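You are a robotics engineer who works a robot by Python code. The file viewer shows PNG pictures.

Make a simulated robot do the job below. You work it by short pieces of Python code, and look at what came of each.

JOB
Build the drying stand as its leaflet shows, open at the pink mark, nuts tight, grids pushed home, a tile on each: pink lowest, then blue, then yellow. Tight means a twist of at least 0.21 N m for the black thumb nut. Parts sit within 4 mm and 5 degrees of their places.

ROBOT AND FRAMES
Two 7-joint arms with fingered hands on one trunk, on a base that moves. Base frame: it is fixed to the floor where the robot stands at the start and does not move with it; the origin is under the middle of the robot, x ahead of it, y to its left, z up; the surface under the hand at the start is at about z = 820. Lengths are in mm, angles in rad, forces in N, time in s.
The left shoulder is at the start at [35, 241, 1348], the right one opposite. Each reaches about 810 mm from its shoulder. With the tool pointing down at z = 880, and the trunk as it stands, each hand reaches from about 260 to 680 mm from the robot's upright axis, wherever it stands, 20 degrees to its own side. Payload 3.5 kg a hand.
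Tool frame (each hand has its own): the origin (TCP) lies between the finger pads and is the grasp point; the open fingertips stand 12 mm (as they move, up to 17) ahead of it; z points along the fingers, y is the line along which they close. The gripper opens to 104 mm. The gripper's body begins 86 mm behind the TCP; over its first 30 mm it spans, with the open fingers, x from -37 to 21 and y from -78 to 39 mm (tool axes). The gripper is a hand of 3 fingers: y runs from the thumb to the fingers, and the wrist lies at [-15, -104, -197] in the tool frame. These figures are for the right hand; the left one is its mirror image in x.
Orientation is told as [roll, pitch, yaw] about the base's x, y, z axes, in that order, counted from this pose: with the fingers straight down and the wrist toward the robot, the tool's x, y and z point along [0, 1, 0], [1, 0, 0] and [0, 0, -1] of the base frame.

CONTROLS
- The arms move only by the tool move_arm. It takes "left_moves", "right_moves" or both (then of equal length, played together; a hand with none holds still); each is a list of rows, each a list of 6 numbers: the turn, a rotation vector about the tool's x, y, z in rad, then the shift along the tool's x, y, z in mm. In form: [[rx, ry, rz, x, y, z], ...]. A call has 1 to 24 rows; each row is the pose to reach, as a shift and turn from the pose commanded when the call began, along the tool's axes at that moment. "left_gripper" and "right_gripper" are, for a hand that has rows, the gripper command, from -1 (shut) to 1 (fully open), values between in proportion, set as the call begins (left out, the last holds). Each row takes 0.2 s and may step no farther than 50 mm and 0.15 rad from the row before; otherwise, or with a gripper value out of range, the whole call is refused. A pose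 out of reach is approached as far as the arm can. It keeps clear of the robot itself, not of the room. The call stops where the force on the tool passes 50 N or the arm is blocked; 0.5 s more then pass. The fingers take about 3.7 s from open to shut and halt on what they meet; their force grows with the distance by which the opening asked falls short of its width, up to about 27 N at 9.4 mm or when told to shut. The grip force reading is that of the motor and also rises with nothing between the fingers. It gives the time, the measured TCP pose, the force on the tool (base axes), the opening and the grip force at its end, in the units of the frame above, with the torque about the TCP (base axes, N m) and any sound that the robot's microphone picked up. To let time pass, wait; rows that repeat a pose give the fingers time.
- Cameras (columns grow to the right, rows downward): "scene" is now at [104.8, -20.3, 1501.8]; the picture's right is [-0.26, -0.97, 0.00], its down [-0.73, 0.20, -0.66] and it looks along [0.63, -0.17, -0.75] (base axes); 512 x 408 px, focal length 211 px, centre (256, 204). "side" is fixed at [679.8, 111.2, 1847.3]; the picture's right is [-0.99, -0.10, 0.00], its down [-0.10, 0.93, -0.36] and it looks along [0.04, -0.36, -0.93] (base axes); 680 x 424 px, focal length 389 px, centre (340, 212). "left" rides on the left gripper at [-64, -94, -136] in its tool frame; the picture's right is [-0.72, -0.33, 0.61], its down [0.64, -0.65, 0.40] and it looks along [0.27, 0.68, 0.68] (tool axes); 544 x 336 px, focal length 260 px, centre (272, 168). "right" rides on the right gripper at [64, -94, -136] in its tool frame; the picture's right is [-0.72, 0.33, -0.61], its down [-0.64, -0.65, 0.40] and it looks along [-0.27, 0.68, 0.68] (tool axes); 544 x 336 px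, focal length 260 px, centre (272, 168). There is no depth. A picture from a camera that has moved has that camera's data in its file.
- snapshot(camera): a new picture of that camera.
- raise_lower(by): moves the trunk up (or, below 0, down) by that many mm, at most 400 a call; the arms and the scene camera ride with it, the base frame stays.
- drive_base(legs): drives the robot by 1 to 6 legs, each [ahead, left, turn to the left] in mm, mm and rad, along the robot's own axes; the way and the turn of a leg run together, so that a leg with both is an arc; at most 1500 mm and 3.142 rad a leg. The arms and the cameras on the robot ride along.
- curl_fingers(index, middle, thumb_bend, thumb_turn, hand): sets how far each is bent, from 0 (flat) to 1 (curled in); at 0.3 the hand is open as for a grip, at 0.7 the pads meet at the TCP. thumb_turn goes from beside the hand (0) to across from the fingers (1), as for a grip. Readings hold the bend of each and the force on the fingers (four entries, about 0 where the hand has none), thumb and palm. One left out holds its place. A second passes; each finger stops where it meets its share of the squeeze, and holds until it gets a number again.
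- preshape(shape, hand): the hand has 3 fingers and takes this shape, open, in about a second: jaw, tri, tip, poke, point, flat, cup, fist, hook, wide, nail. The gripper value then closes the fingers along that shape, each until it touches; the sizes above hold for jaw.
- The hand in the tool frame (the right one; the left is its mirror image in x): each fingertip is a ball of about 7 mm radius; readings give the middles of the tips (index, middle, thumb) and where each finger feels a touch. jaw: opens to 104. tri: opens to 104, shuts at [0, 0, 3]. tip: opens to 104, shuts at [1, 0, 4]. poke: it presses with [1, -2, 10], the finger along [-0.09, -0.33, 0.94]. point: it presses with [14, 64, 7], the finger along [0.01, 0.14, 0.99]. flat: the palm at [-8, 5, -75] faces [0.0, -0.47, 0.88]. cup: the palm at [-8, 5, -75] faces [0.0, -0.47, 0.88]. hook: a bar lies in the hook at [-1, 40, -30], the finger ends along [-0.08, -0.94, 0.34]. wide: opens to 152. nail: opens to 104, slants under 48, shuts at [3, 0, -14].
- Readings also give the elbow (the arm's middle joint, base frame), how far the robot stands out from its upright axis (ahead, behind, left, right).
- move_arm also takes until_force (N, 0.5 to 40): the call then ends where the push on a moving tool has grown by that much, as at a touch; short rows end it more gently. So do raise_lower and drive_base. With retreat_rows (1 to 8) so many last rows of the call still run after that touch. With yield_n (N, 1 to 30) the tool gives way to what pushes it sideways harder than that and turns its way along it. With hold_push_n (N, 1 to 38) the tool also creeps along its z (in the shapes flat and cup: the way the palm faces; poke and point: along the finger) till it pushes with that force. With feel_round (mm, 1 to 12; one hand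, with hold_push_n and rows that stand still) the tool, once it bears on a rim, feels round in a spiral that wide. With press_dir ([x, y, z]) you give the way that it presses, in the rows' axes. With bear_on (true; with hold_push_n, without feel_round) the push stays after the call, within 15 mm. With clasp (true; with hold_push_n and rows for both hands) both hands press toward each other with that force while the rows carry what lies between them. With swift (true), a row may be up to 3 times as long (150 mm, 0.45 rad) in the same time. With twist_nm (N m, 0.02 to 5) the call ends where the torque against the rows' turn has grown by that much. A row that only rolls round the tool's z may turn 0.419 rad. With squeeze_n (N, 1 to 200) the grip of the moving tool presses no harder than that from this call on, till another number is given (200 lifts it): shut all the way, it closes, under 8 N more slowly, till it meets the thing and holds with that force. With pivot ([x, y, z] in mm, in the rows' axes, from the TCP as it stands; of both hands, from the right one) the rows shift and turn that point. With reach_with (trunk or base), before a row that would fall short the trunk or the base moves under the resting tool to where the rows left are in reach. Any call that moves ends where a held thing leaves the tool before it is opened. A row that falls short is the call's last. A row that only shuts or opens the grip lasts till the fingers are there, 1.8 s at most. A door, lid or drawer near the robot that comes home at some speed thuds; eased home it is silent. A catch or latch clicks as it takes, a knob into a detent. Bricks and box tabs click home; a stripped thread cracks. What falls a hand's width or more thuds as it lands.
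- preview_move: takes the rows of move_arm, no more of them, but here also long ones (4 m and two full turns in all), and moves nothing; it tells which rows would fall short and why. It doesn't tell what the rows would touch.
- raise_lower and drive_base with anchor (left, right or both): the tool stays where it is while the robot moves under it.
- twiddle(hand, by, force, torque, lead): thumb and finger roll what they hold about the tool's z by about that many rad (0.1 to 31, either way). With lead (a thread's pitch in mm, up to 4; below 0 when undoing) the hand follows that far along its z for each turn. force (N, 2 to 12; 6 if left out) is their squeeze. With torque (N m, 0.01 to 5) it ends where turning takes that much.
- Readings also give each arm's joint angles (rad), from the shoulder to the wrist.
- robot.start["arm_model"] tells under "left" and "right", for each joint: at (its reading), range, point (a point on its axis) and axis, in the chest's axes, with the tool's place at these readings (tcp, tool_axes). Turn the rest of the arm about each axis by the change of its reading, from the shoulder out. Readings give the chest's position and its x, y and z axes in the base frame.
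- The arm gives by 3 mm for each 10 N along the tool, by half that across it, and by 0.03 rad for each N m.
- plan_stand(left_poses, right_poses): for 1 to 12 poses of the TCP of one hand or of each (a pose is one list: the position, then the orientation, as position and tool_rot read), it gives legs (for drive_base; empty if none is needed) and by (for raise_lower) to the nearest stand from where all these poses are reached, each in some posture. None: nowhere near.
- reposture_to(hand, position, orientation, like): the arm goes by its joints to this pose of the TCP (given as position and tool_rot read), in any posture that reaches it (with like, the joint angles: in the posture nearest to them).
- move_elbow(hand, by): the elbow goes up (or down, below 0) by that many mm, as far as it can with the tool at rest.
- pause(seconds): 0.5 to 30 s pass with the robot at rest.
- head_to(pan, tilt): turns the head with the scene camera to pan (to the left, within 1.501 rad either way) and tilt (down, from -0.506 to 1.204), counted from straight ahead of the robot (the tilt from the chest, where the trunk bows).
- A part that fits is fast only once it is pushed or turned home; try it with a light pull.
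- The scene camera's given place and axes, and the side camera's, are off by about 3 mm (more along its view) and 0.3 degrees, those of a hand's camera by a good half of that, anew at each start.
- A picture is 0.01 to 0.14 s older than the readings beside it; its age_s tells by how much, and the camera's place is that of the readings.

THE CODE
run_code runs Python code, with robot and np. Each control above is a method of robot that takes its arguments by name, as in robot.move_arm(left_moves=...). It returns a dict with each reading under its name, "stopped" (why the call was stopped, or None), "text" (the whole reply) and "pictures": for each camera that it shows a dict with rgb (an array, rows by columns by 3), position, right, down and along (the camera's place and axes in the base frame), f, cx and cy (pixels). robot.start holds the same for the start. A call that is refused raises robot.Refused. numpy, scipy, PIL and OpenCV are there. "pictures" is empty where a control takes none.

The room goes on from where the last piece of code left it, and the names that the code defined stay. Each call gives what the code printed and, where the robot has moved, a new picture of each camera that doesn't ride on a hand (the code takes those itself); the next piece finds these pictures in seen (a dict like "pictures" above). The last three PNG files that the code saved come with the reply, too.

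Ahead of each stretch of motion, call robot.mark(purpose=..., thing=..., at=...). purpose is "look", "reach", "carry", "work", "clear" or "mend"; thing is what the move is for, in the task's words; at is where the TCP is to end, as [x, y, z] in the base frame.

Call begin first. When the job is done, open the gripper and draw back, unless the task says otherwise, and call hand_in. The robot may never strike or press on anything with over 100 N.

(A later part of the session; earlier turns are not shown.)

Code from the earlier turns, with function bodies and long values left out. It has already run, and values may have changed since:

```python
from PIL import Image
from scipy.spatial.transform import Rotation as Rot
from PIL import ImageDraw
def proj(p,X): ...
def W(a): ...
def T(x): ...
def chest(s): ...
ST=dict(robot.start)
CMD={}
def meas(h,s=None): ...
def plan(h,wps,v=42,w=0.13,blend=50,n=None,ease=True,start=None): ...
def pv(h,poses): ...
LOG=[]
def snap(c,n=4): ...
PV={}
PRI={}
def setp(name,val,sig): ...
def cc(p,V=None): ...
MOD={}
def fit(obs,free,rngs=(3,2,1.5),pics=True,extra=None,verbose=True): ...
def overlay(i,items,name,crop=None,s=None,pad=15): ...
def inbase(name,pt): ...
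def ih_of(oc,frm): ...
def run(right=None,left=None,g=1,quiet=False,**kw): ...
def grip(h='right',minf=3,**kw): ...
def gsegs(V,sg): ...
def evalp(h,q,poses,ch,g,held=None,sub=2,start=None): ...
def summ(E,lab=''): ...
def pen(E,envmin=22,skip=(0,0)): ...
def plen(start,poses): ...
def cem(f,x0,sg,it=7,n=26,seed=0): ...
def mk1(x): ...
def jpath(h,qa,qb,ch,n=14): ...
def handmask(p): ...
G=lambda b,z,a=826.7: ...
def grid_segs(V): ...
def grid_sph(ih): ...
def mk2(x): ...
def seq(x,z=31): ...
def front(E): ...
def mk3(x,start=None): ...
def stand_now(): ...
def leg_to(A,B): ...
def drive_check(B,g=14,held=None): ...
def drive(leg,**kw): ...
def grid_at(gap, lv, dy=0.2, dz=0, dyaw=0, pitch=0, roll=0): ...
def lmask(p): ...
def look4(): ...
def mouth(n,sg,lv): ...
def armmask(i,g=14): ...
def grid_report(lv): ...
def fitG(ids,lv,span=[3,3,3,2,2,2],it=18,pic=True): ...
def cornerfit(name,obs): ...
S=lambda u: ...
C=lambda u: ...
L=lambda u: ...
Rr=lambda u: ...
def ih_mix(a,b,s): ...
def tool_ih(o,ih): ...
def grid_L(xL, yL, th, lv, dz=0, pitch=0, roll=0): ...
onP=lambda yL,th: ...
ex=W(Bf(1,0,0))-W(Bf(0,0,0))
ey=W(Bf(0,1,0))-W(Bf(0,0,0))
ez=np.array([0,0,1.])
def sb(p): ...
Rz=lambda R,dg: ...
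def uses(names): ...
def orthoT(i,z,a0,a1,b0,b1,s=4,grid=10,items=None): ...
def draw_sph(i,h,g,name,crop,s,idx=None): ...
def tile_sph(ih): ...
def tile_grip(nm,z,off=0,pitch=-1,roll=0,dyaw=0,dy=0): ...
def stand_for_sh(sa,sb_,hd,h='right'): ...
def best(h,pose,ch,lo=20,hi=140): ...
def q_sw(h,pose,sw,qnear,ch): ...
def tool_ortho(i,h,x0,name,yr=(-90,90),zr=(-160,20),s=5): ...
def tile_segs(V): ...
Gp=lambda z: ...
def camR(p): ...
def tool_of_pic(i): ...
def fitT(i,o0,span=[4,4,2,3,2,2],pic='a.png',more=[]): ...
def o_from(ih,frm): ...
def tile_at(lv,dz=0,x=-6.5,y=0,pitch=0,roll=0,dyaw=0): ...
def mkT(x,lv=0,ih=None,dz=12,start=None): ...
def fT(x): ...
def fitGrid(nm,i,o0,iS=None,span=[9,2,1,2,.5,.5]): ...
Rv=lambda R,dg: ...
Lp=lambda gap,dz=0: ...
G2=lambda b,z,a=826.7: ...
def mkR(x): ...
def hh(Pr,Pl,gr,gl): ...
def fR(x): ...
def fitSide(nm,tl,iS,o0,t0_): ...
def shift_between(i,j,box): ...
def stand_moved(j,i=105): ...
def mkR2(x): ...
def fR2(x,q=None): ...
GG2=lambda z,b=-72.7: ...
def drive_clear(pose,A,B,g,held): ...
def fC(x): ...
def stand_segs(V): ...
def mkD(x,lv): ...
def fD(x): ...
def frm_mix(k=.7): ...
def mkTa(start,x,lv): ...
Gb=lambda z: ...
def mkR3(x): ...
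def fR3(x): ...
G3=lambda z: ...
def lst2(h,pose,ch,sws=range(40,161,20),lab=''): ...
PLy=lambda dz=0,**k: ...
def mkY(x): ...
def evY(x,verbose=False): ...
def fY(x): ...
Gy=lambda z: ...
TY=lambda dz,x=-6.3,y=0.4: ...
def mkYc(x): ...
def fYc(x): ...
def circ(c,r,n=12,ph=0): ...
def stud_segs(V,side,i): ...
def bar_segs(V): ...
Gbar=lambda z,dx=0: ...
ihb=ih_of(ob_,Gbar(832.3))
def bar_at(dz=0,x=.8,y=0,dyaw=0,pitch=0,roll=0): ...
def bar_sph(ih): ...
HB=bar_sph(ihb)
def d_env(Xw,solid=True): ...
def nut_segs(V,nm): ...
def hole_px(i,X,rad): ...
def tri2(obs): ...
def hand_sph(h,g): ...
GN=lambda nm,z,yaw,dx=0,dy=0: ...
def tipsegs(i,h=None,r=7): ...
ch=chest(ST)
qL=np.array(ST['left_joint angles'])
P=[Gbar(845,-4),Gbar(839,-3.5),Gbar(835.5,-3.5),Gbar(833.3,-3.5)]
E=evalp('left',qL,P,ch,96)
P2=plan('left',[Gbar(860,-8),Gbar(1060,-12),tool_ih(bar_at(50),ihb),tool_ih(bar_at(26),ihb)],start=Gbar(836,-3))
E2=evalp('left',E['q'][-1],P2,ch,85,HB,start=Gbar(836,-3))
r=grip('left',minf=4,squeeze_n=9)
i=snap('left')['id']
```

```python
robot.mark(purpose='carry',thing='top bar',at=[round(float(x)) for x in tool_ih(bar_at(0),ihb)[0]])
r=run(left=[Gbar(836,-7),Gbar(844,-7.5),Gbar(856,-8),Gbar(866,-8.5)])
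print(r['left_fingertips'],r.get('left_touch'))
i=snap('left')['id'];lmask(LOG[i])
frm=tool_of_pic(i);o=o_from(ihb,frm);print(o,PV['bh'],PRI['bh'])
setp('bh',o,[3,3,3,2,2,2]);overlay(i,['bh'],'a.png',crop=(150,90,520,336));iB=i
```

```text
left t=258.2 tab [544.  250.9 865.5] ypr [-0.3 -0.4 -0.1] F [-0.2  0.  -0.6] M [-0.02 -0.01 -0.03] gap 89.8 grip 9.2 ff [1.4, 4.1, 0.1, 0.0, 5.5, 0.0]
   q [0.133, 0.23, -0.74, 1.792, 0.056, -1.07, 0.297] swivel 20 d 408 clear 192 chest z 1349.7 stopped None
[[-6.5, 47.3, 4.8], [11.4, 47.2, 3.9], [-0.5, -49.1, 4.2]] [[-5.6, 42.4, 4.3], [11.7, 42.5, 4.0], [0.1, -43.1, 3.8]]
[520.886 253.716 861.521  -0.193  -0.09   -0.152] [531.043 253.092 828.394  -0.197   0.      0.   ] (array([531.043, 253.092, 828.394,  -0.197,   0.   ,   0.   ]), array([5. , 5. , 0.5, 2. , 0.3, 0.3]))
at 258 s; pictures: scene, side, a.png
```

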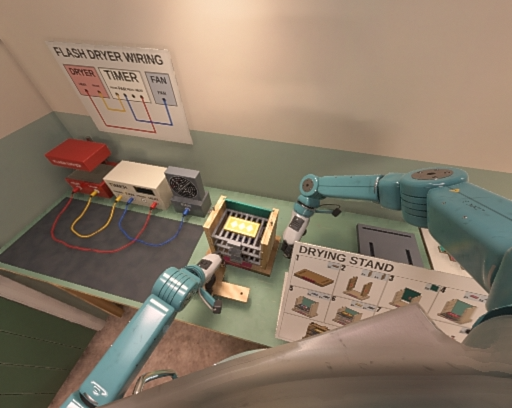

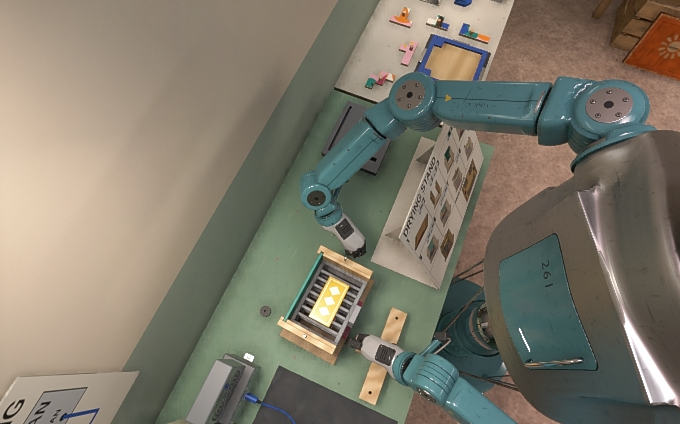

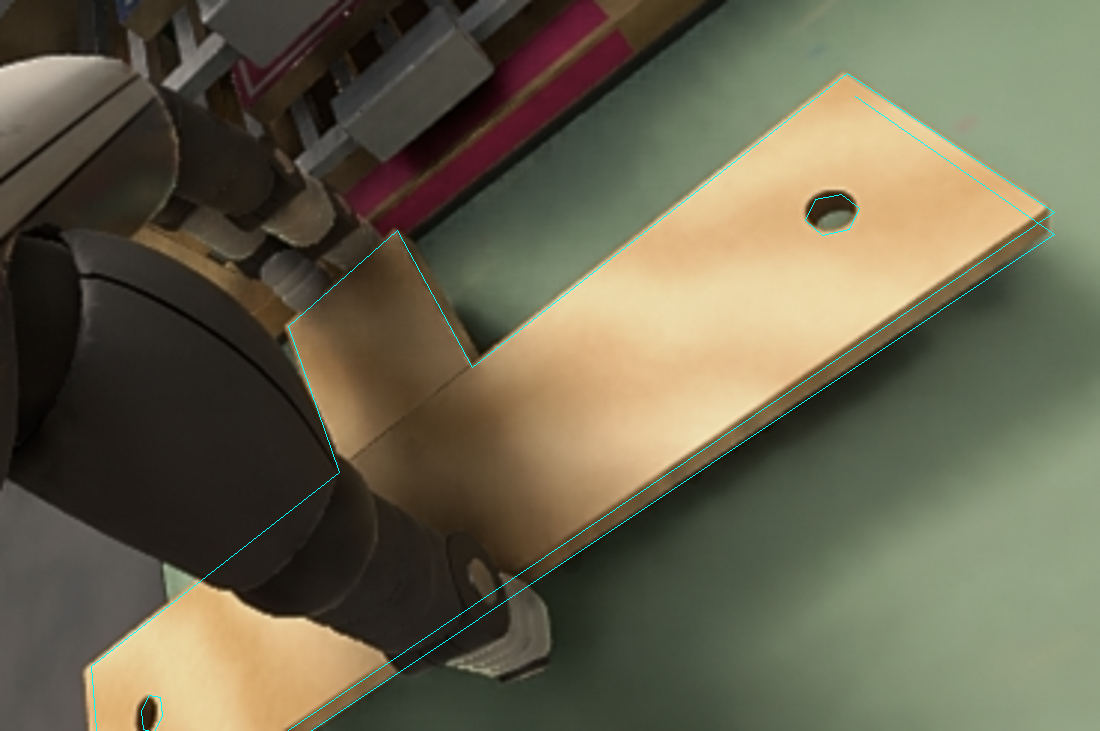

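```python
KB=[0,1,2,3,4,5,6,7,8]+list(range(10,22))
fit([(iB,'bh',KB)],['bh'],rngs=(4,3,2,1.5),pics=False)
ihb2=ih_of(PV['bh'],tool_of_pic(iB));print(ihb2)
overlay(iB,[('bh',KB)],'a.png',crop=(150,90,520,336))
print('studs',sb(W(PV['sLf'][:3])),sb(W(PV['sRf'][:3])),PV['sLf'],PV['sRf'])
ch=chest(ST);qL=np.array(ST['left_joint angles'])
P2=plan('left',[Gbar(1060,-14),tool_ih(bar_at(50),ihb2),tool_ih(bar_at(27),ihb2)],v=32)
E2=evalp('left',qL,P2,ch,85,HB);summ(E2);print(np.round(E2['env']))
print([np.round(T(p[0])).tolist() for p in P2])
print(hh([CMD['right']]*len(P2),P2,41,85))
```

```text
bh [521.08, 253.47, 862.74, 0.27, 0.25, 0.71] +-[0.15, 0.13, 0.4, 0.14, 0.38, 0.27]
rms [(317, 'bh', 0.18)]
(array([  1.255, -22.321,   2.468]), array([[ 0.008,  1.   , -0.015],
       [ 1.   , -0.008,  0.011],
       [ 0.011, -0.015, -1.   ]]))
studs [  0.541  89.935 160.393] [  0.853 -89.776 160.356] [ 695.954  291.533 1001.624   -3.812   -0.268    0.054] [ 682.924  112.294 1001.586   -4.42     0.048   -0.066]
 n=13 sw 20..18 dmax 474 leaf 171 env 6 margin 0.22 q6max -1.13 sing2 1.34 maxdq 0.16 [ 0.71 -0.18 -0.7   1.44  0.2  -1.4   0.22]
[13. 13. 13. 14. 14. 14. 15. 22. 26. 31. 38. 45. 48. 52. 51. 54. 48. 45. 45. 40. 30. 23. 17. 14. 10.  6.]
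[[544.0, 251.0, 883.0], [543.0, 251.0, 914.0], [543.0, 251.0, 945.0], [542.0, 251.0, 976.0], [541.0, 252.0, 1007.0], [545.0, 250.0, 1038.0], [567.0, 243.0, 1058.0], [597.0, 234.0, 1061.0], [627.0, 225.0, 1061.0], [656.0, 216.0, 1062.0], [686.0, 207.0, 1061.0], [712.0, 199.0, 1050.0], [712.0, 199.0, 1039.0]]
[162. 164. 167. 175. 186. 193. 187. 173. 162. 150. 135. 120. 119.]
at 258 s; pictures: a.png
```

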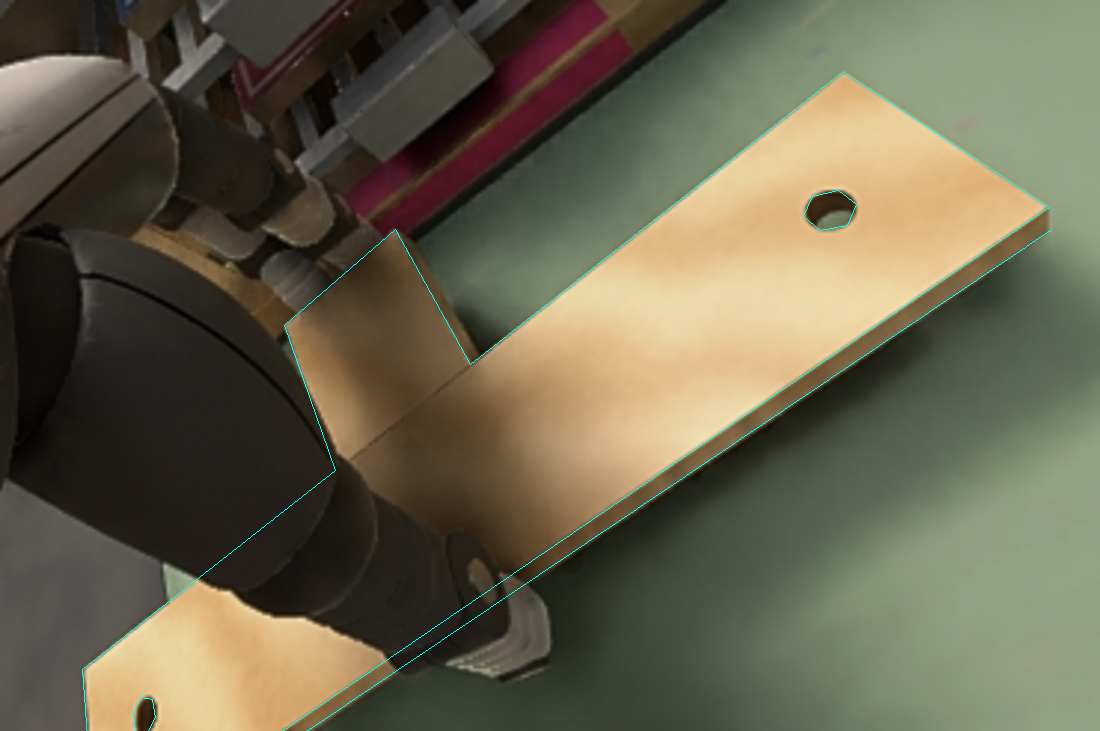

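```python
P2=plan('left',[Gbar(1052,-14),tool_ih(bar_at(36,x=-60),ihb2),tool_ih(bar_at(31,x=-42),ihb2)],v=32)
E2=evalp('left',qL,P2,ch,85,HB);summ(E2);print(np.round(E2['env']))
assert E2['env'].min()>8
r=run(left=P2)
ids=look4();iB2=ids[1]
setp('bh',o_from(ihb2,tool_of_pic(iB2)),[1,1,1,1,1,1])
print(r['left_fingertips'],r.get('left_touch'))
overlay(iB2,[('bh',KB),'sLf','sRf',stud_segs(PV,'L',iB2),stud_segs(PV,'R',iB2)],'a.png',crop=(130,40,544,336))
```

```text
n=11 sw 20..18 dmax 431 leaf 178 env 12 margin 0.30 q6max -1.13 sing2 1.34 maxdq 0.14 [ 0.61 -0.11 -0.72  1.67  0.19 -1.51  0.25]
[13. 13. 13. 14. 14. 14. 15. 22. 26. 30. 36. 43. 45. 47. 48. 43. 36. 32. 30. 28. 23. 18.]
  off by [-1.068  1.457 -1.005]
left t=260.8 tab [ 667.9  203.4 1042.5] ypr [-4.4 -0.5 -0.6] F [0.6 0.1 0. ] M [ 0.03  0.02 -0.02] gap 89.2 grip 8.5 ff [1.4, 4.0, 0.1, 0.1, 5.4, 0.0]
   q [0.777, 0.051, -0.941, 1.674, 0.368, -1.445, 0.487] swivel 37 d 431 clear 178 chest z 1349.9 stopped None
[[-5.7, 48.1, 6.5], [11.4, 47.2, 3.9], [-0.5, -49.1, 4.2]] [[-6.1, 41.9, 4.3], [11.7, 42.1, 4.1], [0.0, -42.9, 3.6]]
at 261 s; pictures: scene, side, a.png
```

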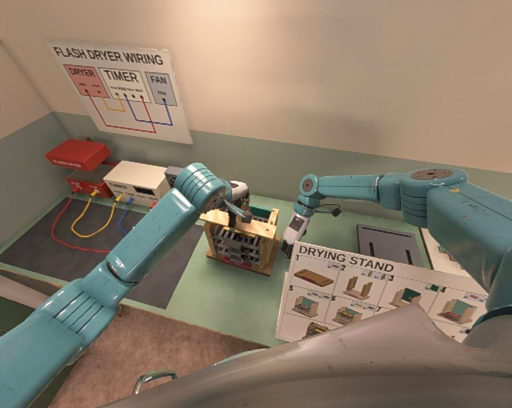

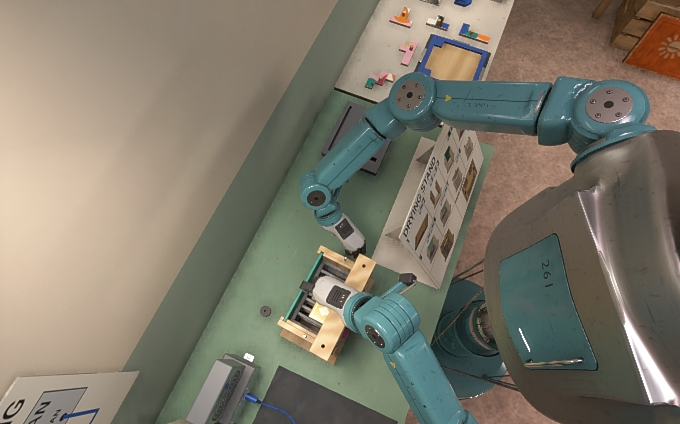

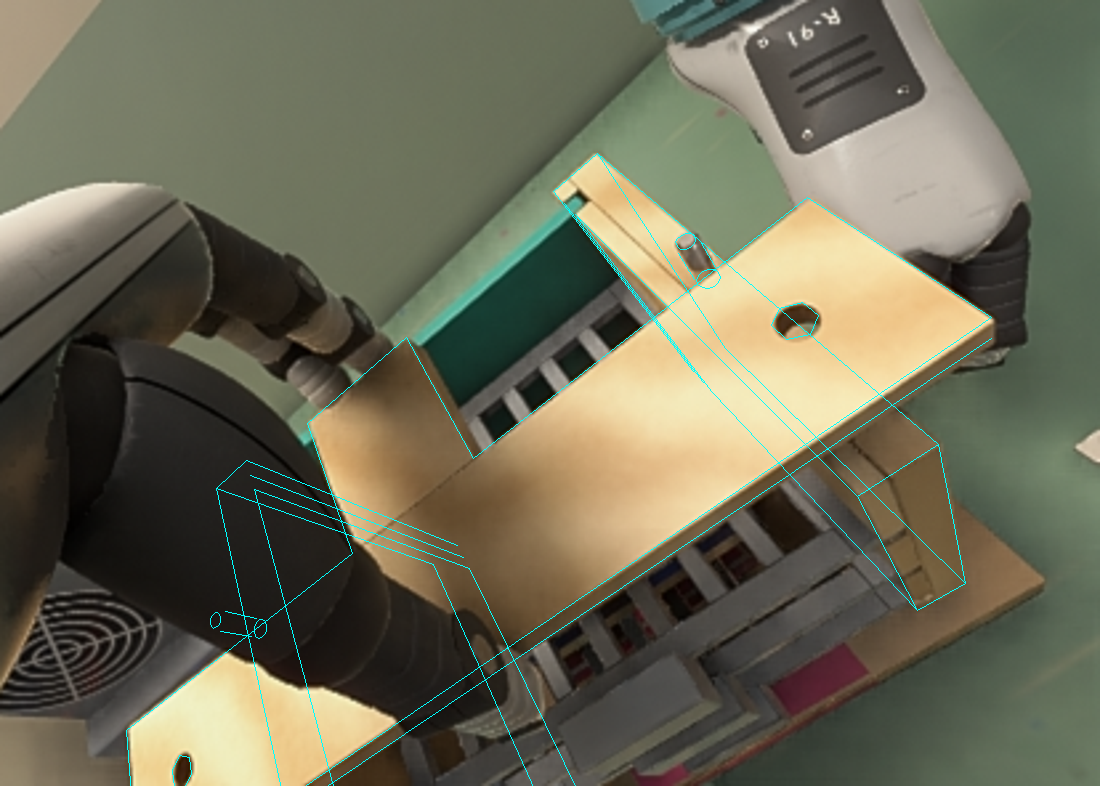

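```python
fit([(iB2,'bh',KB)],['bh'],rngs=(2,1.5),pics=False)
ihb3=ih_of(PV['bh'],tool_of_pic(iB2));print(ihb3)
print(PV['stL'],PV['stR'],PV['stud'])
overlay(iB2,[('bh',KB),('sRf',[0,1,2,3]),stud_segs(PV,'R',iB2)],'a.png',crop=(320,80,520,270))
overlay(ids[3],[('bh',KB),('sRf',[0,1,2,3]),('sLf',[0,1,2,3]),stud_segs(PV,'R',ids[3]),stud_segs(PV,'L',ids[3])],'b.png')
Image.fromarray(LOG[iB2]['rgb']).crop((365,110,455,180)).resize((1080,840),Image.BICUBIC).save('c.png')
```

```text
bh [645.67, 206.59, 1040.77, -4.36, 0.34, 0.25] +-[0.14, 0.12, 0.34, 0.14, 0.33, 0.26]
rms [(319, 'bh', 0.17)]
(array([  1.185, -22.308,   2.237]), array([[ 0.001,  1.   , -0.015],
       [ 1.   , -0.001,  0.014],
       [ 0.014, -0.015, -1.   ]]))
[0. 0.] [0. 0.] [ 3. 20.]
at 261 s; pictures: a.png, b.png, c.png
```

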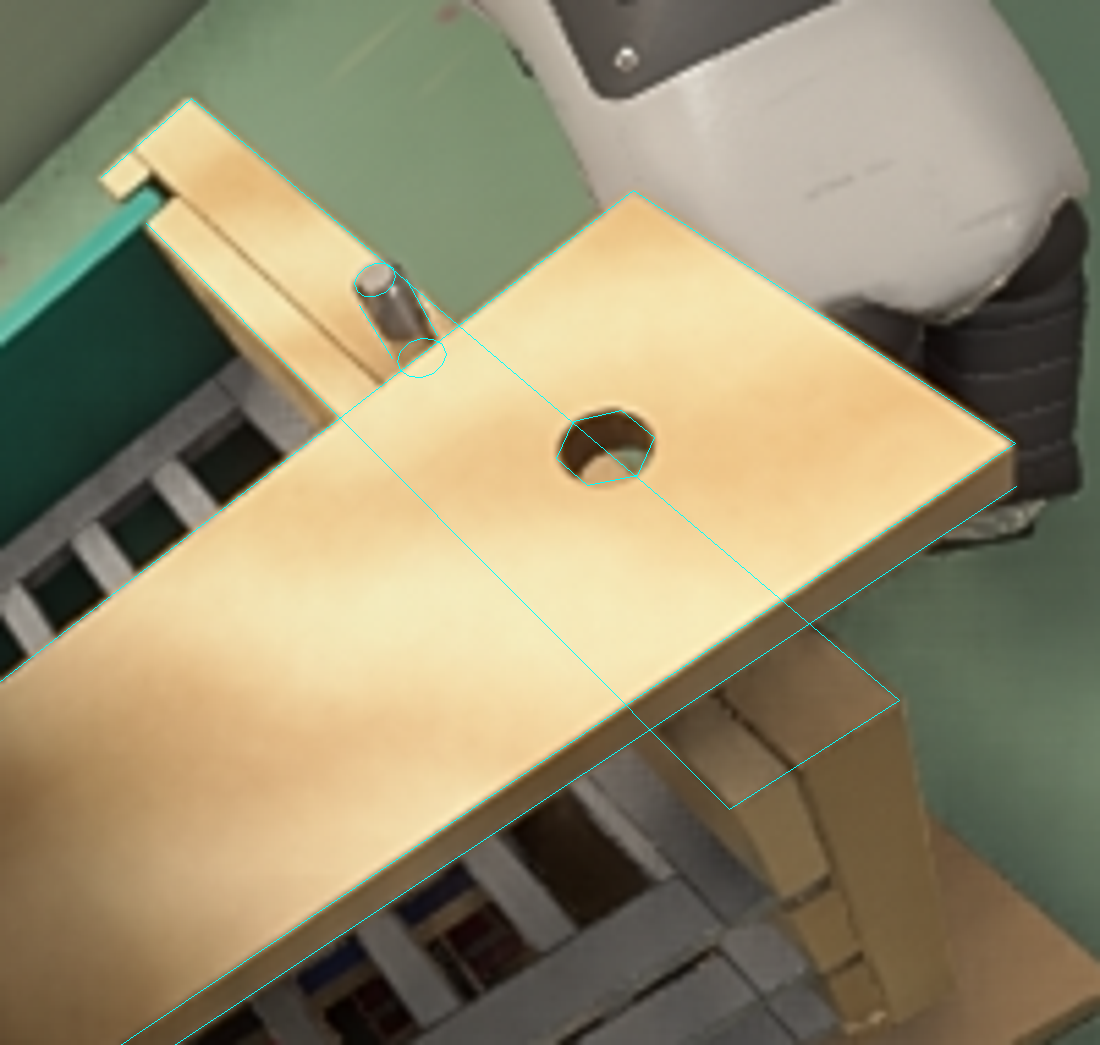

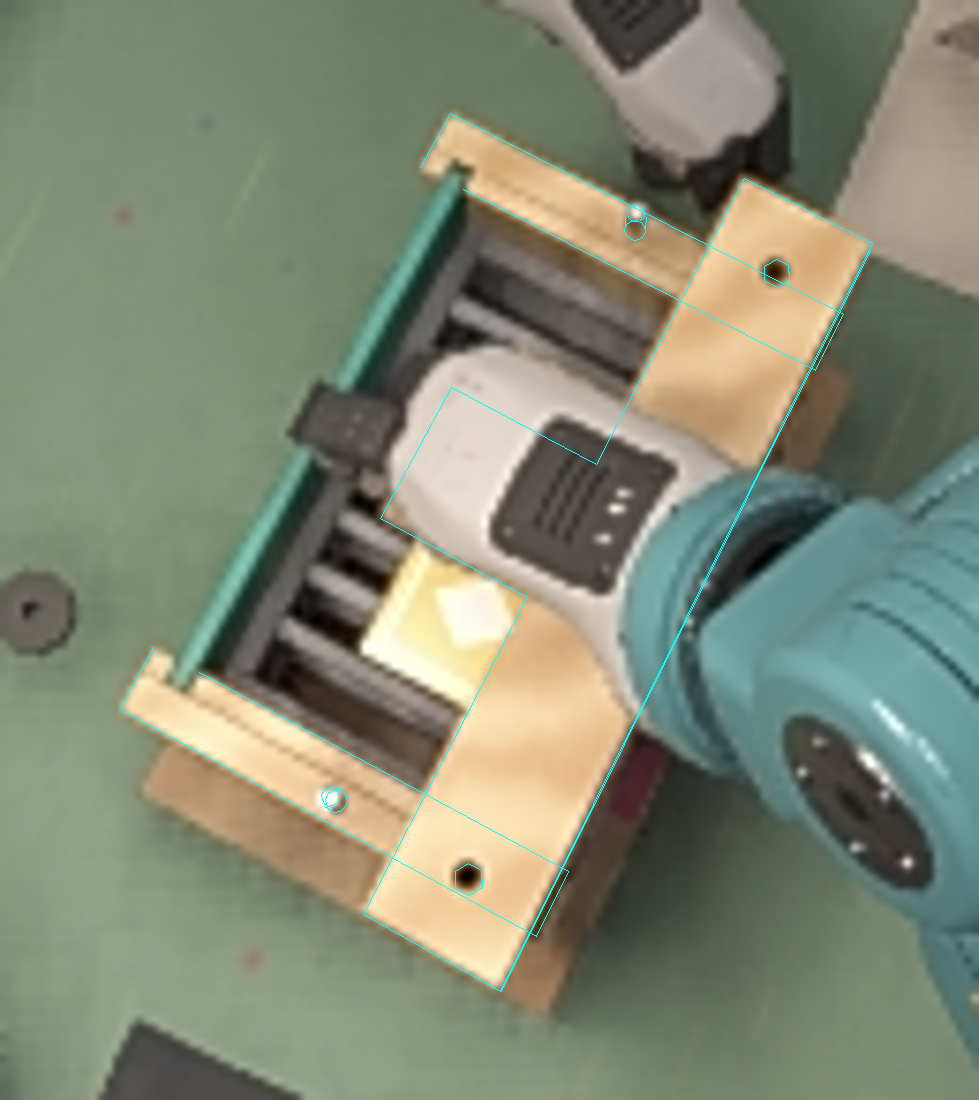

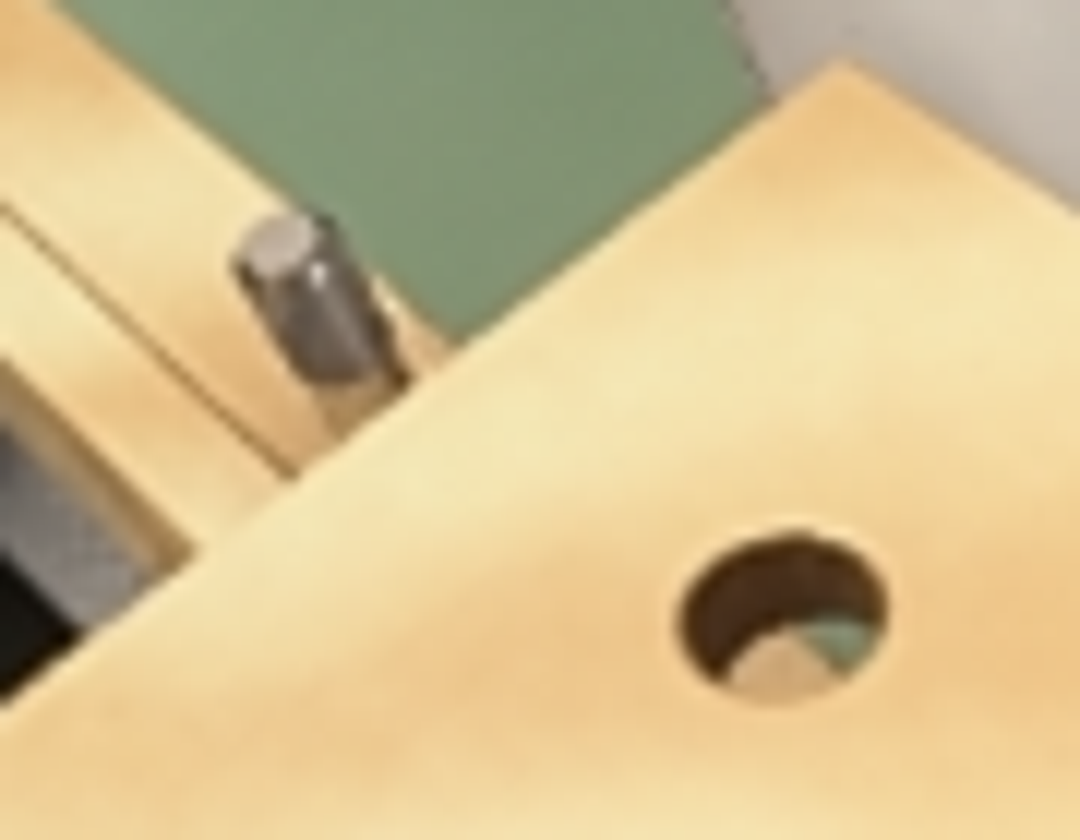

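```python
BA=lambda dz,dx=0,dy=0,dw=0:tool_ih(bar_at(dz,x=.7+dx,y=.1+dy,dyaw=.1+dw),ihb3)
r=run(left=[BA(30,-34),BA(29,-22),BA(28,-11),BA(27,-4),BA(25.5,-1),BA(23.5)])
def barlook(ih):
    global ids
    ids=look4();i=ids[1]
    setp('bh',o_from(ih,tool_of_pic(i)),[1,1,1,1,1,1]);fit([(i,'bh',KB)],['bh'],rngs=(3,2,1.5),pics=False,verbose=False)
    print('holes L',np.round(inbase('bh',[0,90,-8]),2),'R',np.round(inbase('bh',[0,-90,-8]),2),'stub',np.round(inbase('bh',[65,0,-8]),2));ihn=ih_of(PV['bh'],tool_of_pic(i));print('ih',ihn[0],np.degrees(Rot.from_matrix(ihn[1]@ih[1].T).as_rotvec()))
    overlay(i,[('bh',KB),('sRf',[0,1,2,3]),('sLf',[0,1,2,3]),stud_segs(PV,'R',i)[2:10],stud_segs(PV,'L',i)[2:10]],'a.png',crop=(150,80,530,336))
    overlay(ids[3],[('bh',KB[:9]),('sRf',[0,1,2,3]),('sLf',[0,1,2,3])],'b.png')
    A=Image.fromarray(LOG[i]['rgb']);im=Image.new('RGB',(1200,600));im.paste(A.crop((410,140,450,180)).resize((600,600),Image.BICUBIC),(600,0));im.paste(A.crop((180,300,220,340)).resize((600,600),Image.BICUBIC),(0,0));im.save('c.png')
    return ihn
ihn=barlook(ihb3)
```

```text
off by [ 2.215 -0.74   0.634]
left t=262.3 tab [ 713.8  198.4 1036.4] ypr [-4.5 -0.6 -0.5] F [ 0.7  0.  -1. ] M [ 0.   -0.01 -0.01] gap 89.2 grip 8.8 ff [1.5, 4.1, 0.0, 0.0, 5.5, 0.0]
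   q [0.894, -0.024, -0.991, 1.431, 0.421, -1.319, 0.485] swivel 41 d 476 clear 169 chest z 1348.2 stopped None
holes L [  1.41  90.   185.2 ] R [  1.07 -89.99 184.51] stub [ 66.24  -0.12 184.63]
ih [  1.226 -22.236   2.324] [-0.088 -0.05   0.061]
at 262 s; pictures: scene, side, a.png, b.png, c.png
```

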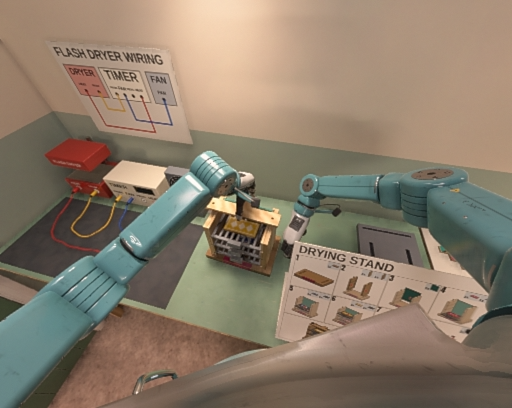

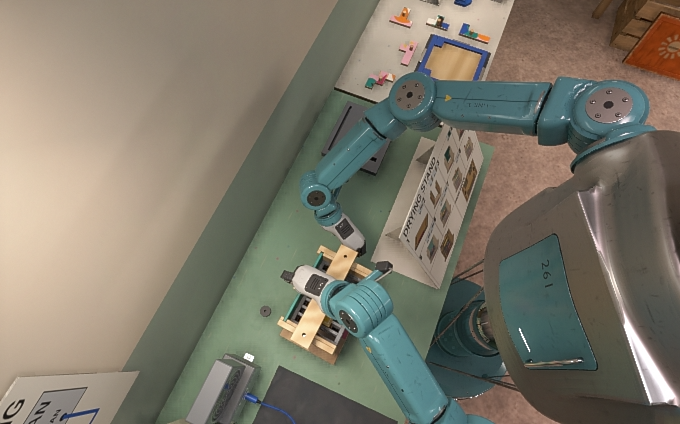

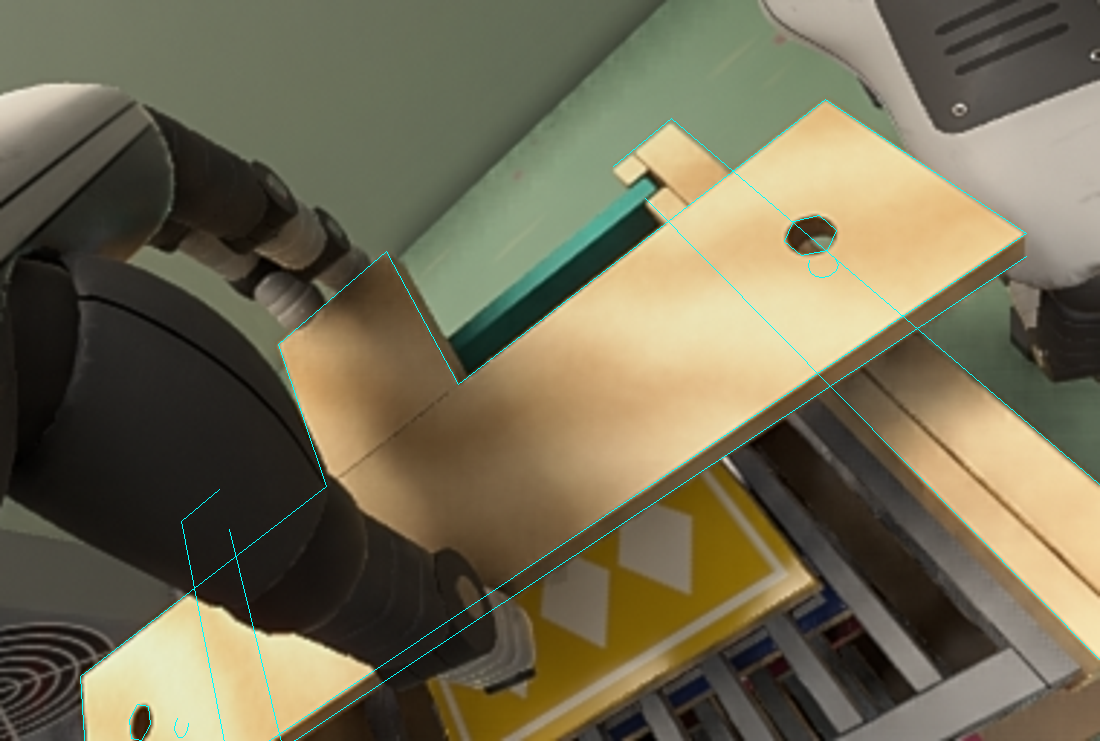

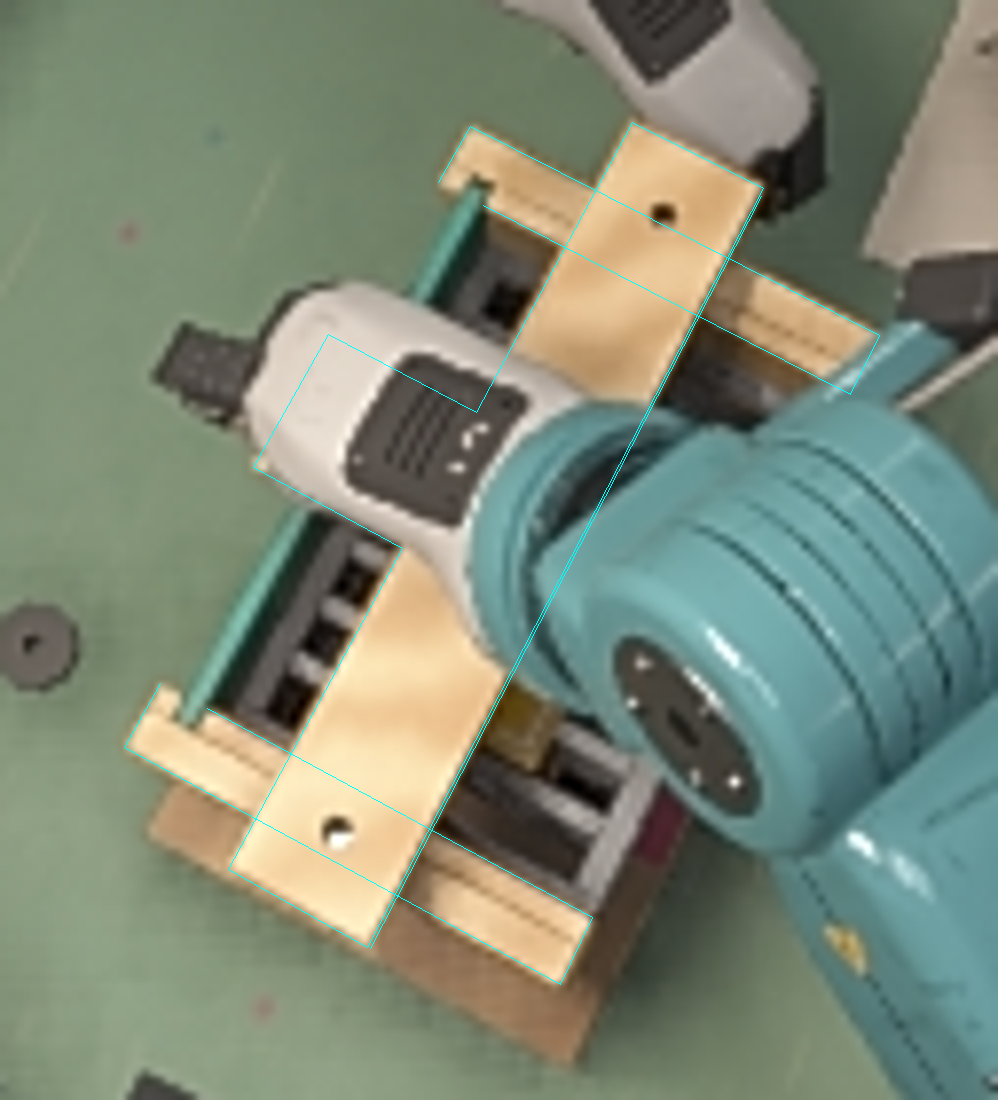

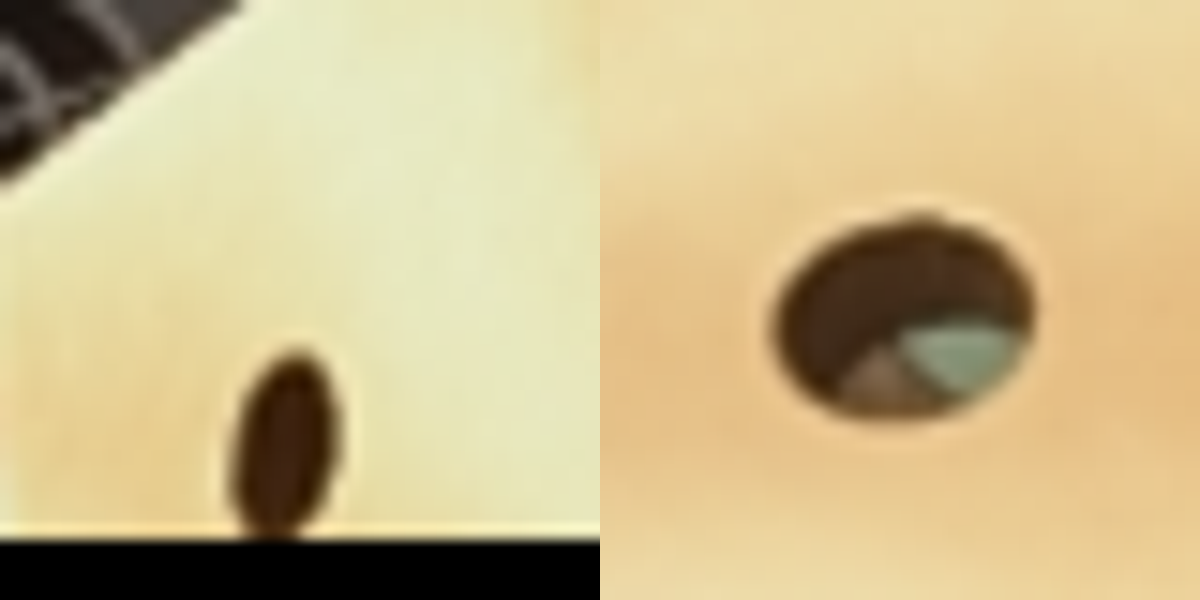

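```python
print('meas-cmd',sb(meas('left')[0])-sb(CMD['left'][0]),'cmd-target',sb(CMD['left'][0])-sb(BA(23.5)[0]))
Rc=CMD['left'][1]
r=run(left=[(BA(z)[0],Rc) for z in (22,20,18,16,14.5)],until_force=2.5)
ihn=barlook(ihb3)
```

```text
meas-cmd [ 1.698 -0.33   0.569] cmd-target [ 0.566 -0.243  0.065]
left t=263.6 tab [ 713.2  198.4 1027. ] ypr [-4.5 -0.6 -0.6] F [ 0.1 -0.2 -0.1] M [-0.01 -0.    0.01] gap 89.2 grip 8.8 ff [1.3, 4.0, 0.1, 0.0, 5.3, 0.1]
   q [0.878, -0.021, -0.997, 1.419, 0.412, -1.295, 0.482] swivel 41 d 478 clear 163 chest z 1348.2 stopped None
holes L [ -0.68  88.85 176.74] R [  2.59 -91.09 173.46] stub [ 65.95   0.06 175.36]
ih [  0.386 -22.902   3.055] [-0.466  0.87  -1.106]
at 264 s; pictures: scene, side, a.png, b.png, c.png
```

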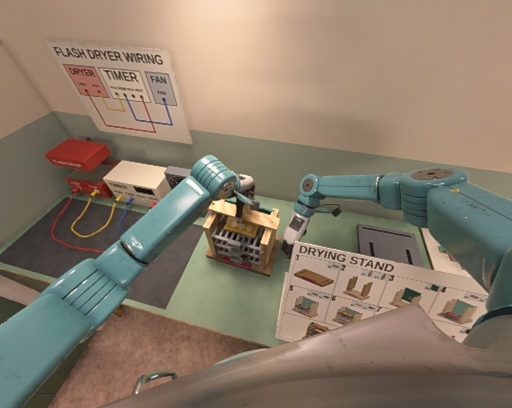

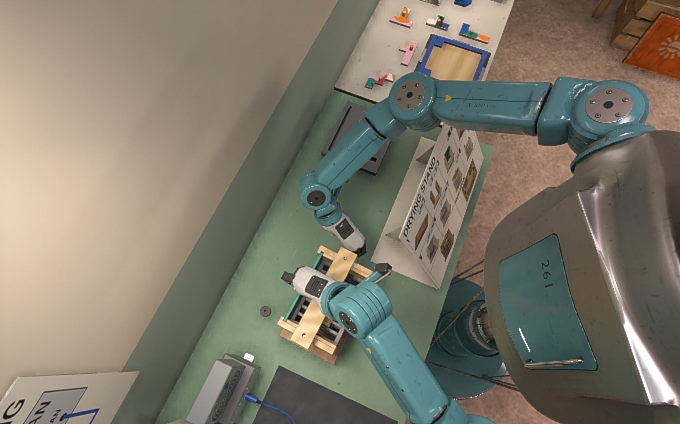

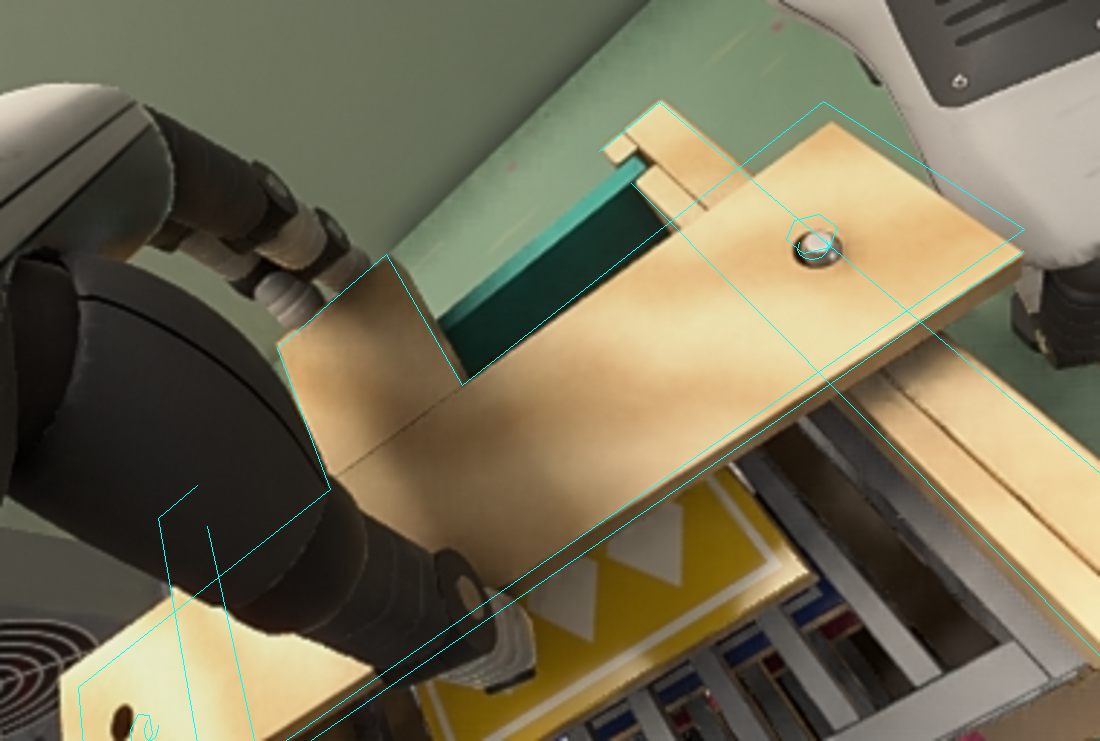

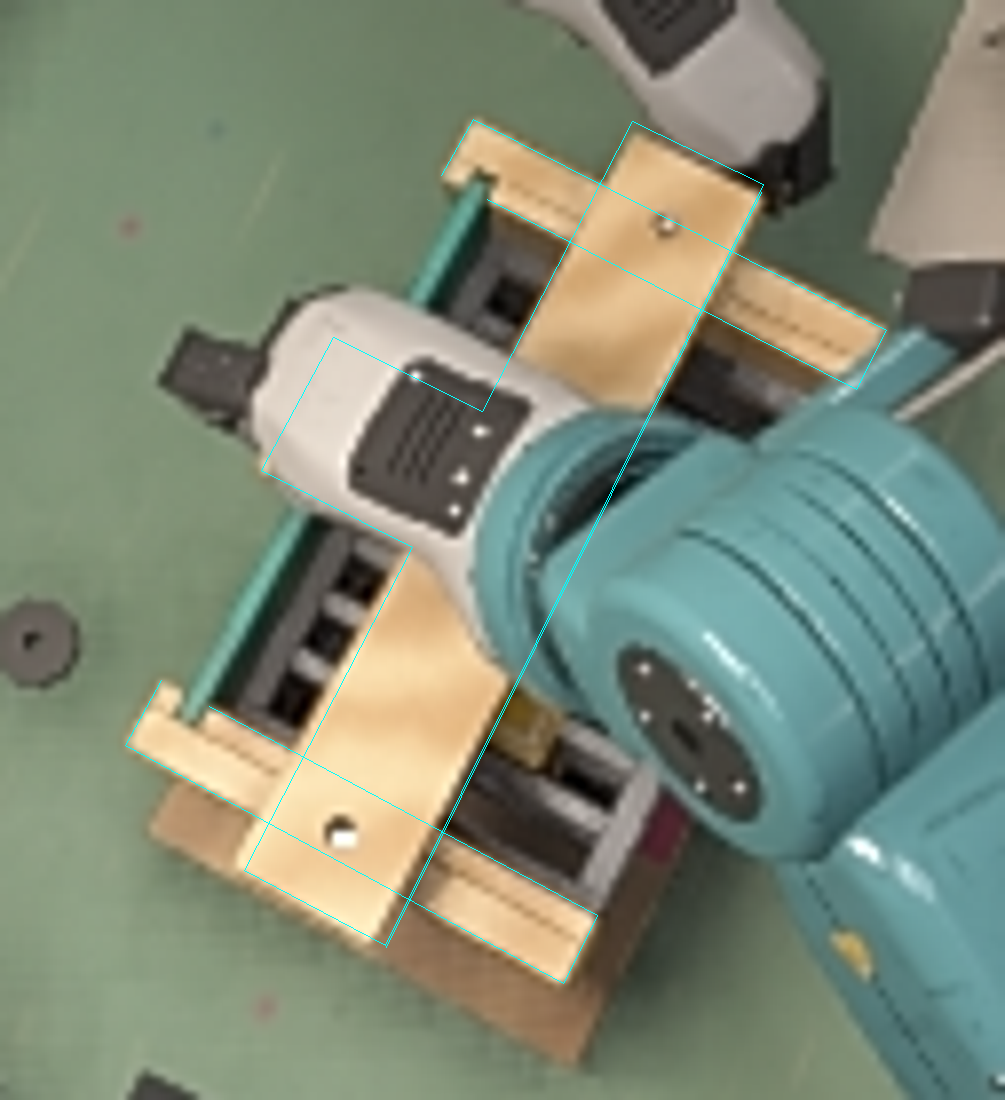

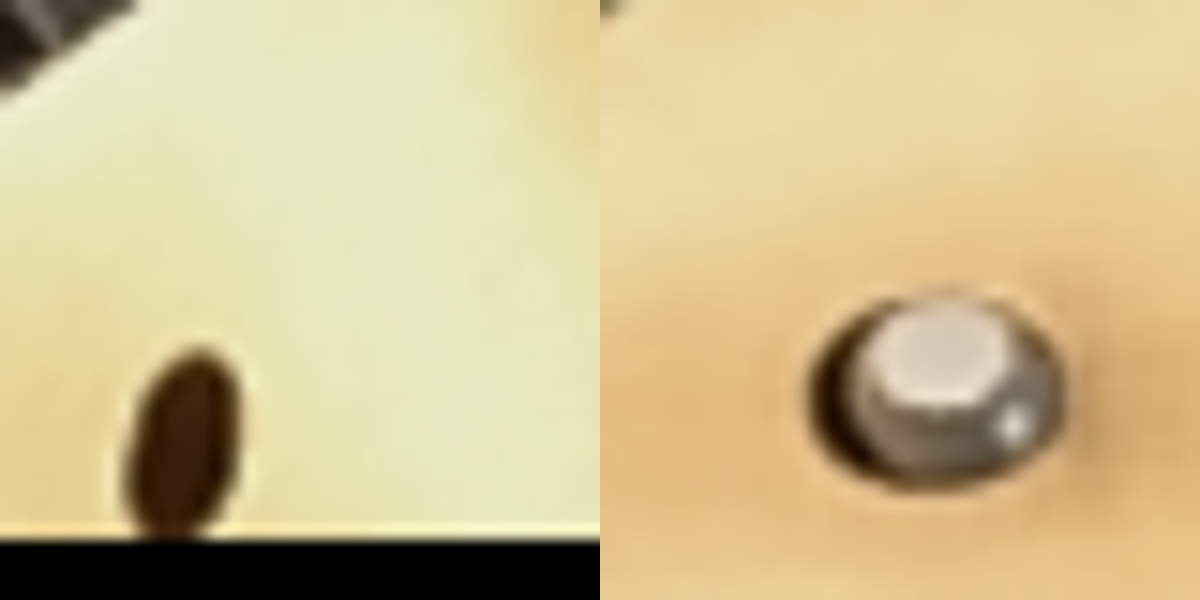

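```python
i=ids[1];o=o_from(ihb3,tool_of_pic(i));o[5]+=3.3
setp('bh',o,[1,1,1,1,1,3]);fit([(i,'bh',KB)],['bh'],rngs=(4,3,2,1.5),pics=False)
print('holes L',np.round(inbase('bh',[0,90,-8]),2),np.round(inbase('bh',[0,90,0]),2),'R',np.round(inbase('bh',[0,-90,-8]),2),np.round(inbase('bh',[0,-90,0]),2))
overlay(i,[('bh',KB),('sRf',[0,1,2,3]),('sLf',[0,1,2,3]),stud_segs(PV,'R',i)[2:14],stud_segs(PV,'L',i)[2:14]],'a.png',crop=(150,80,530,336))
sides=[k for k in range(311,len(LOG)) if LOG[k]['cam']=='side'];print(sides)
cL=W(PV['sLf'][:3])+20*ez;cR=W(PV['sRf'][:3])+20*ez
im=Image.new('RGB',(1200,800))
for n,k in enumerate(sides[-3:]):
    for m,c in enumerate((cL,cR)):
        u=proj(cc(LOG[k]),c);x0,y0=int(u[0])-5,int(u[1])-5
        t=Image.fromarray(LOG[k]['rgb']).crop((x0,y0,x0+10,y0+10)).resize((400,400),Image.NEAREST);d=ImageDraw.Draw(t)
        for s in circ(c,2.0): d.line([tuple((proj(cc(LOG[k]),np.array(p))-[x0,y0])*40) for p in s],fill=(0,255,255))
        for v,col in ((ex,'red'),(ey,'lime')): d.line([tuple((proj(cc(LOG[k]),p)-[x0,y0])*40) for p in (c,c+v*8)],fill=col)
        if n==2:
            for s in MOD['bh'](PV)[10:]: d.line([tuple((proj(cc(LOG[k]),np.array(p))-[x0,y0])*40) for p in s],fill=(255,0,255))
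        im.paste(t,(400*n,400*m))
im.save('b.png')
```

```text
bh [690.31, 201.37, 1024.94, -4.37, 0.41, 3.72] +-[0.14, 0.13, 0.36, 0.14, 0.34, 0.27]
rms [(327, 'bh', 0.16)]
holes L [  1.77  89.93 181.56] [  1.83  89.41 189.54] R [  1.32 -89.69 169.89] [  1.38 -90.21 177.87]
[314, 321, 325, 329]
at 264 s; pictures: a.png, b.png
```

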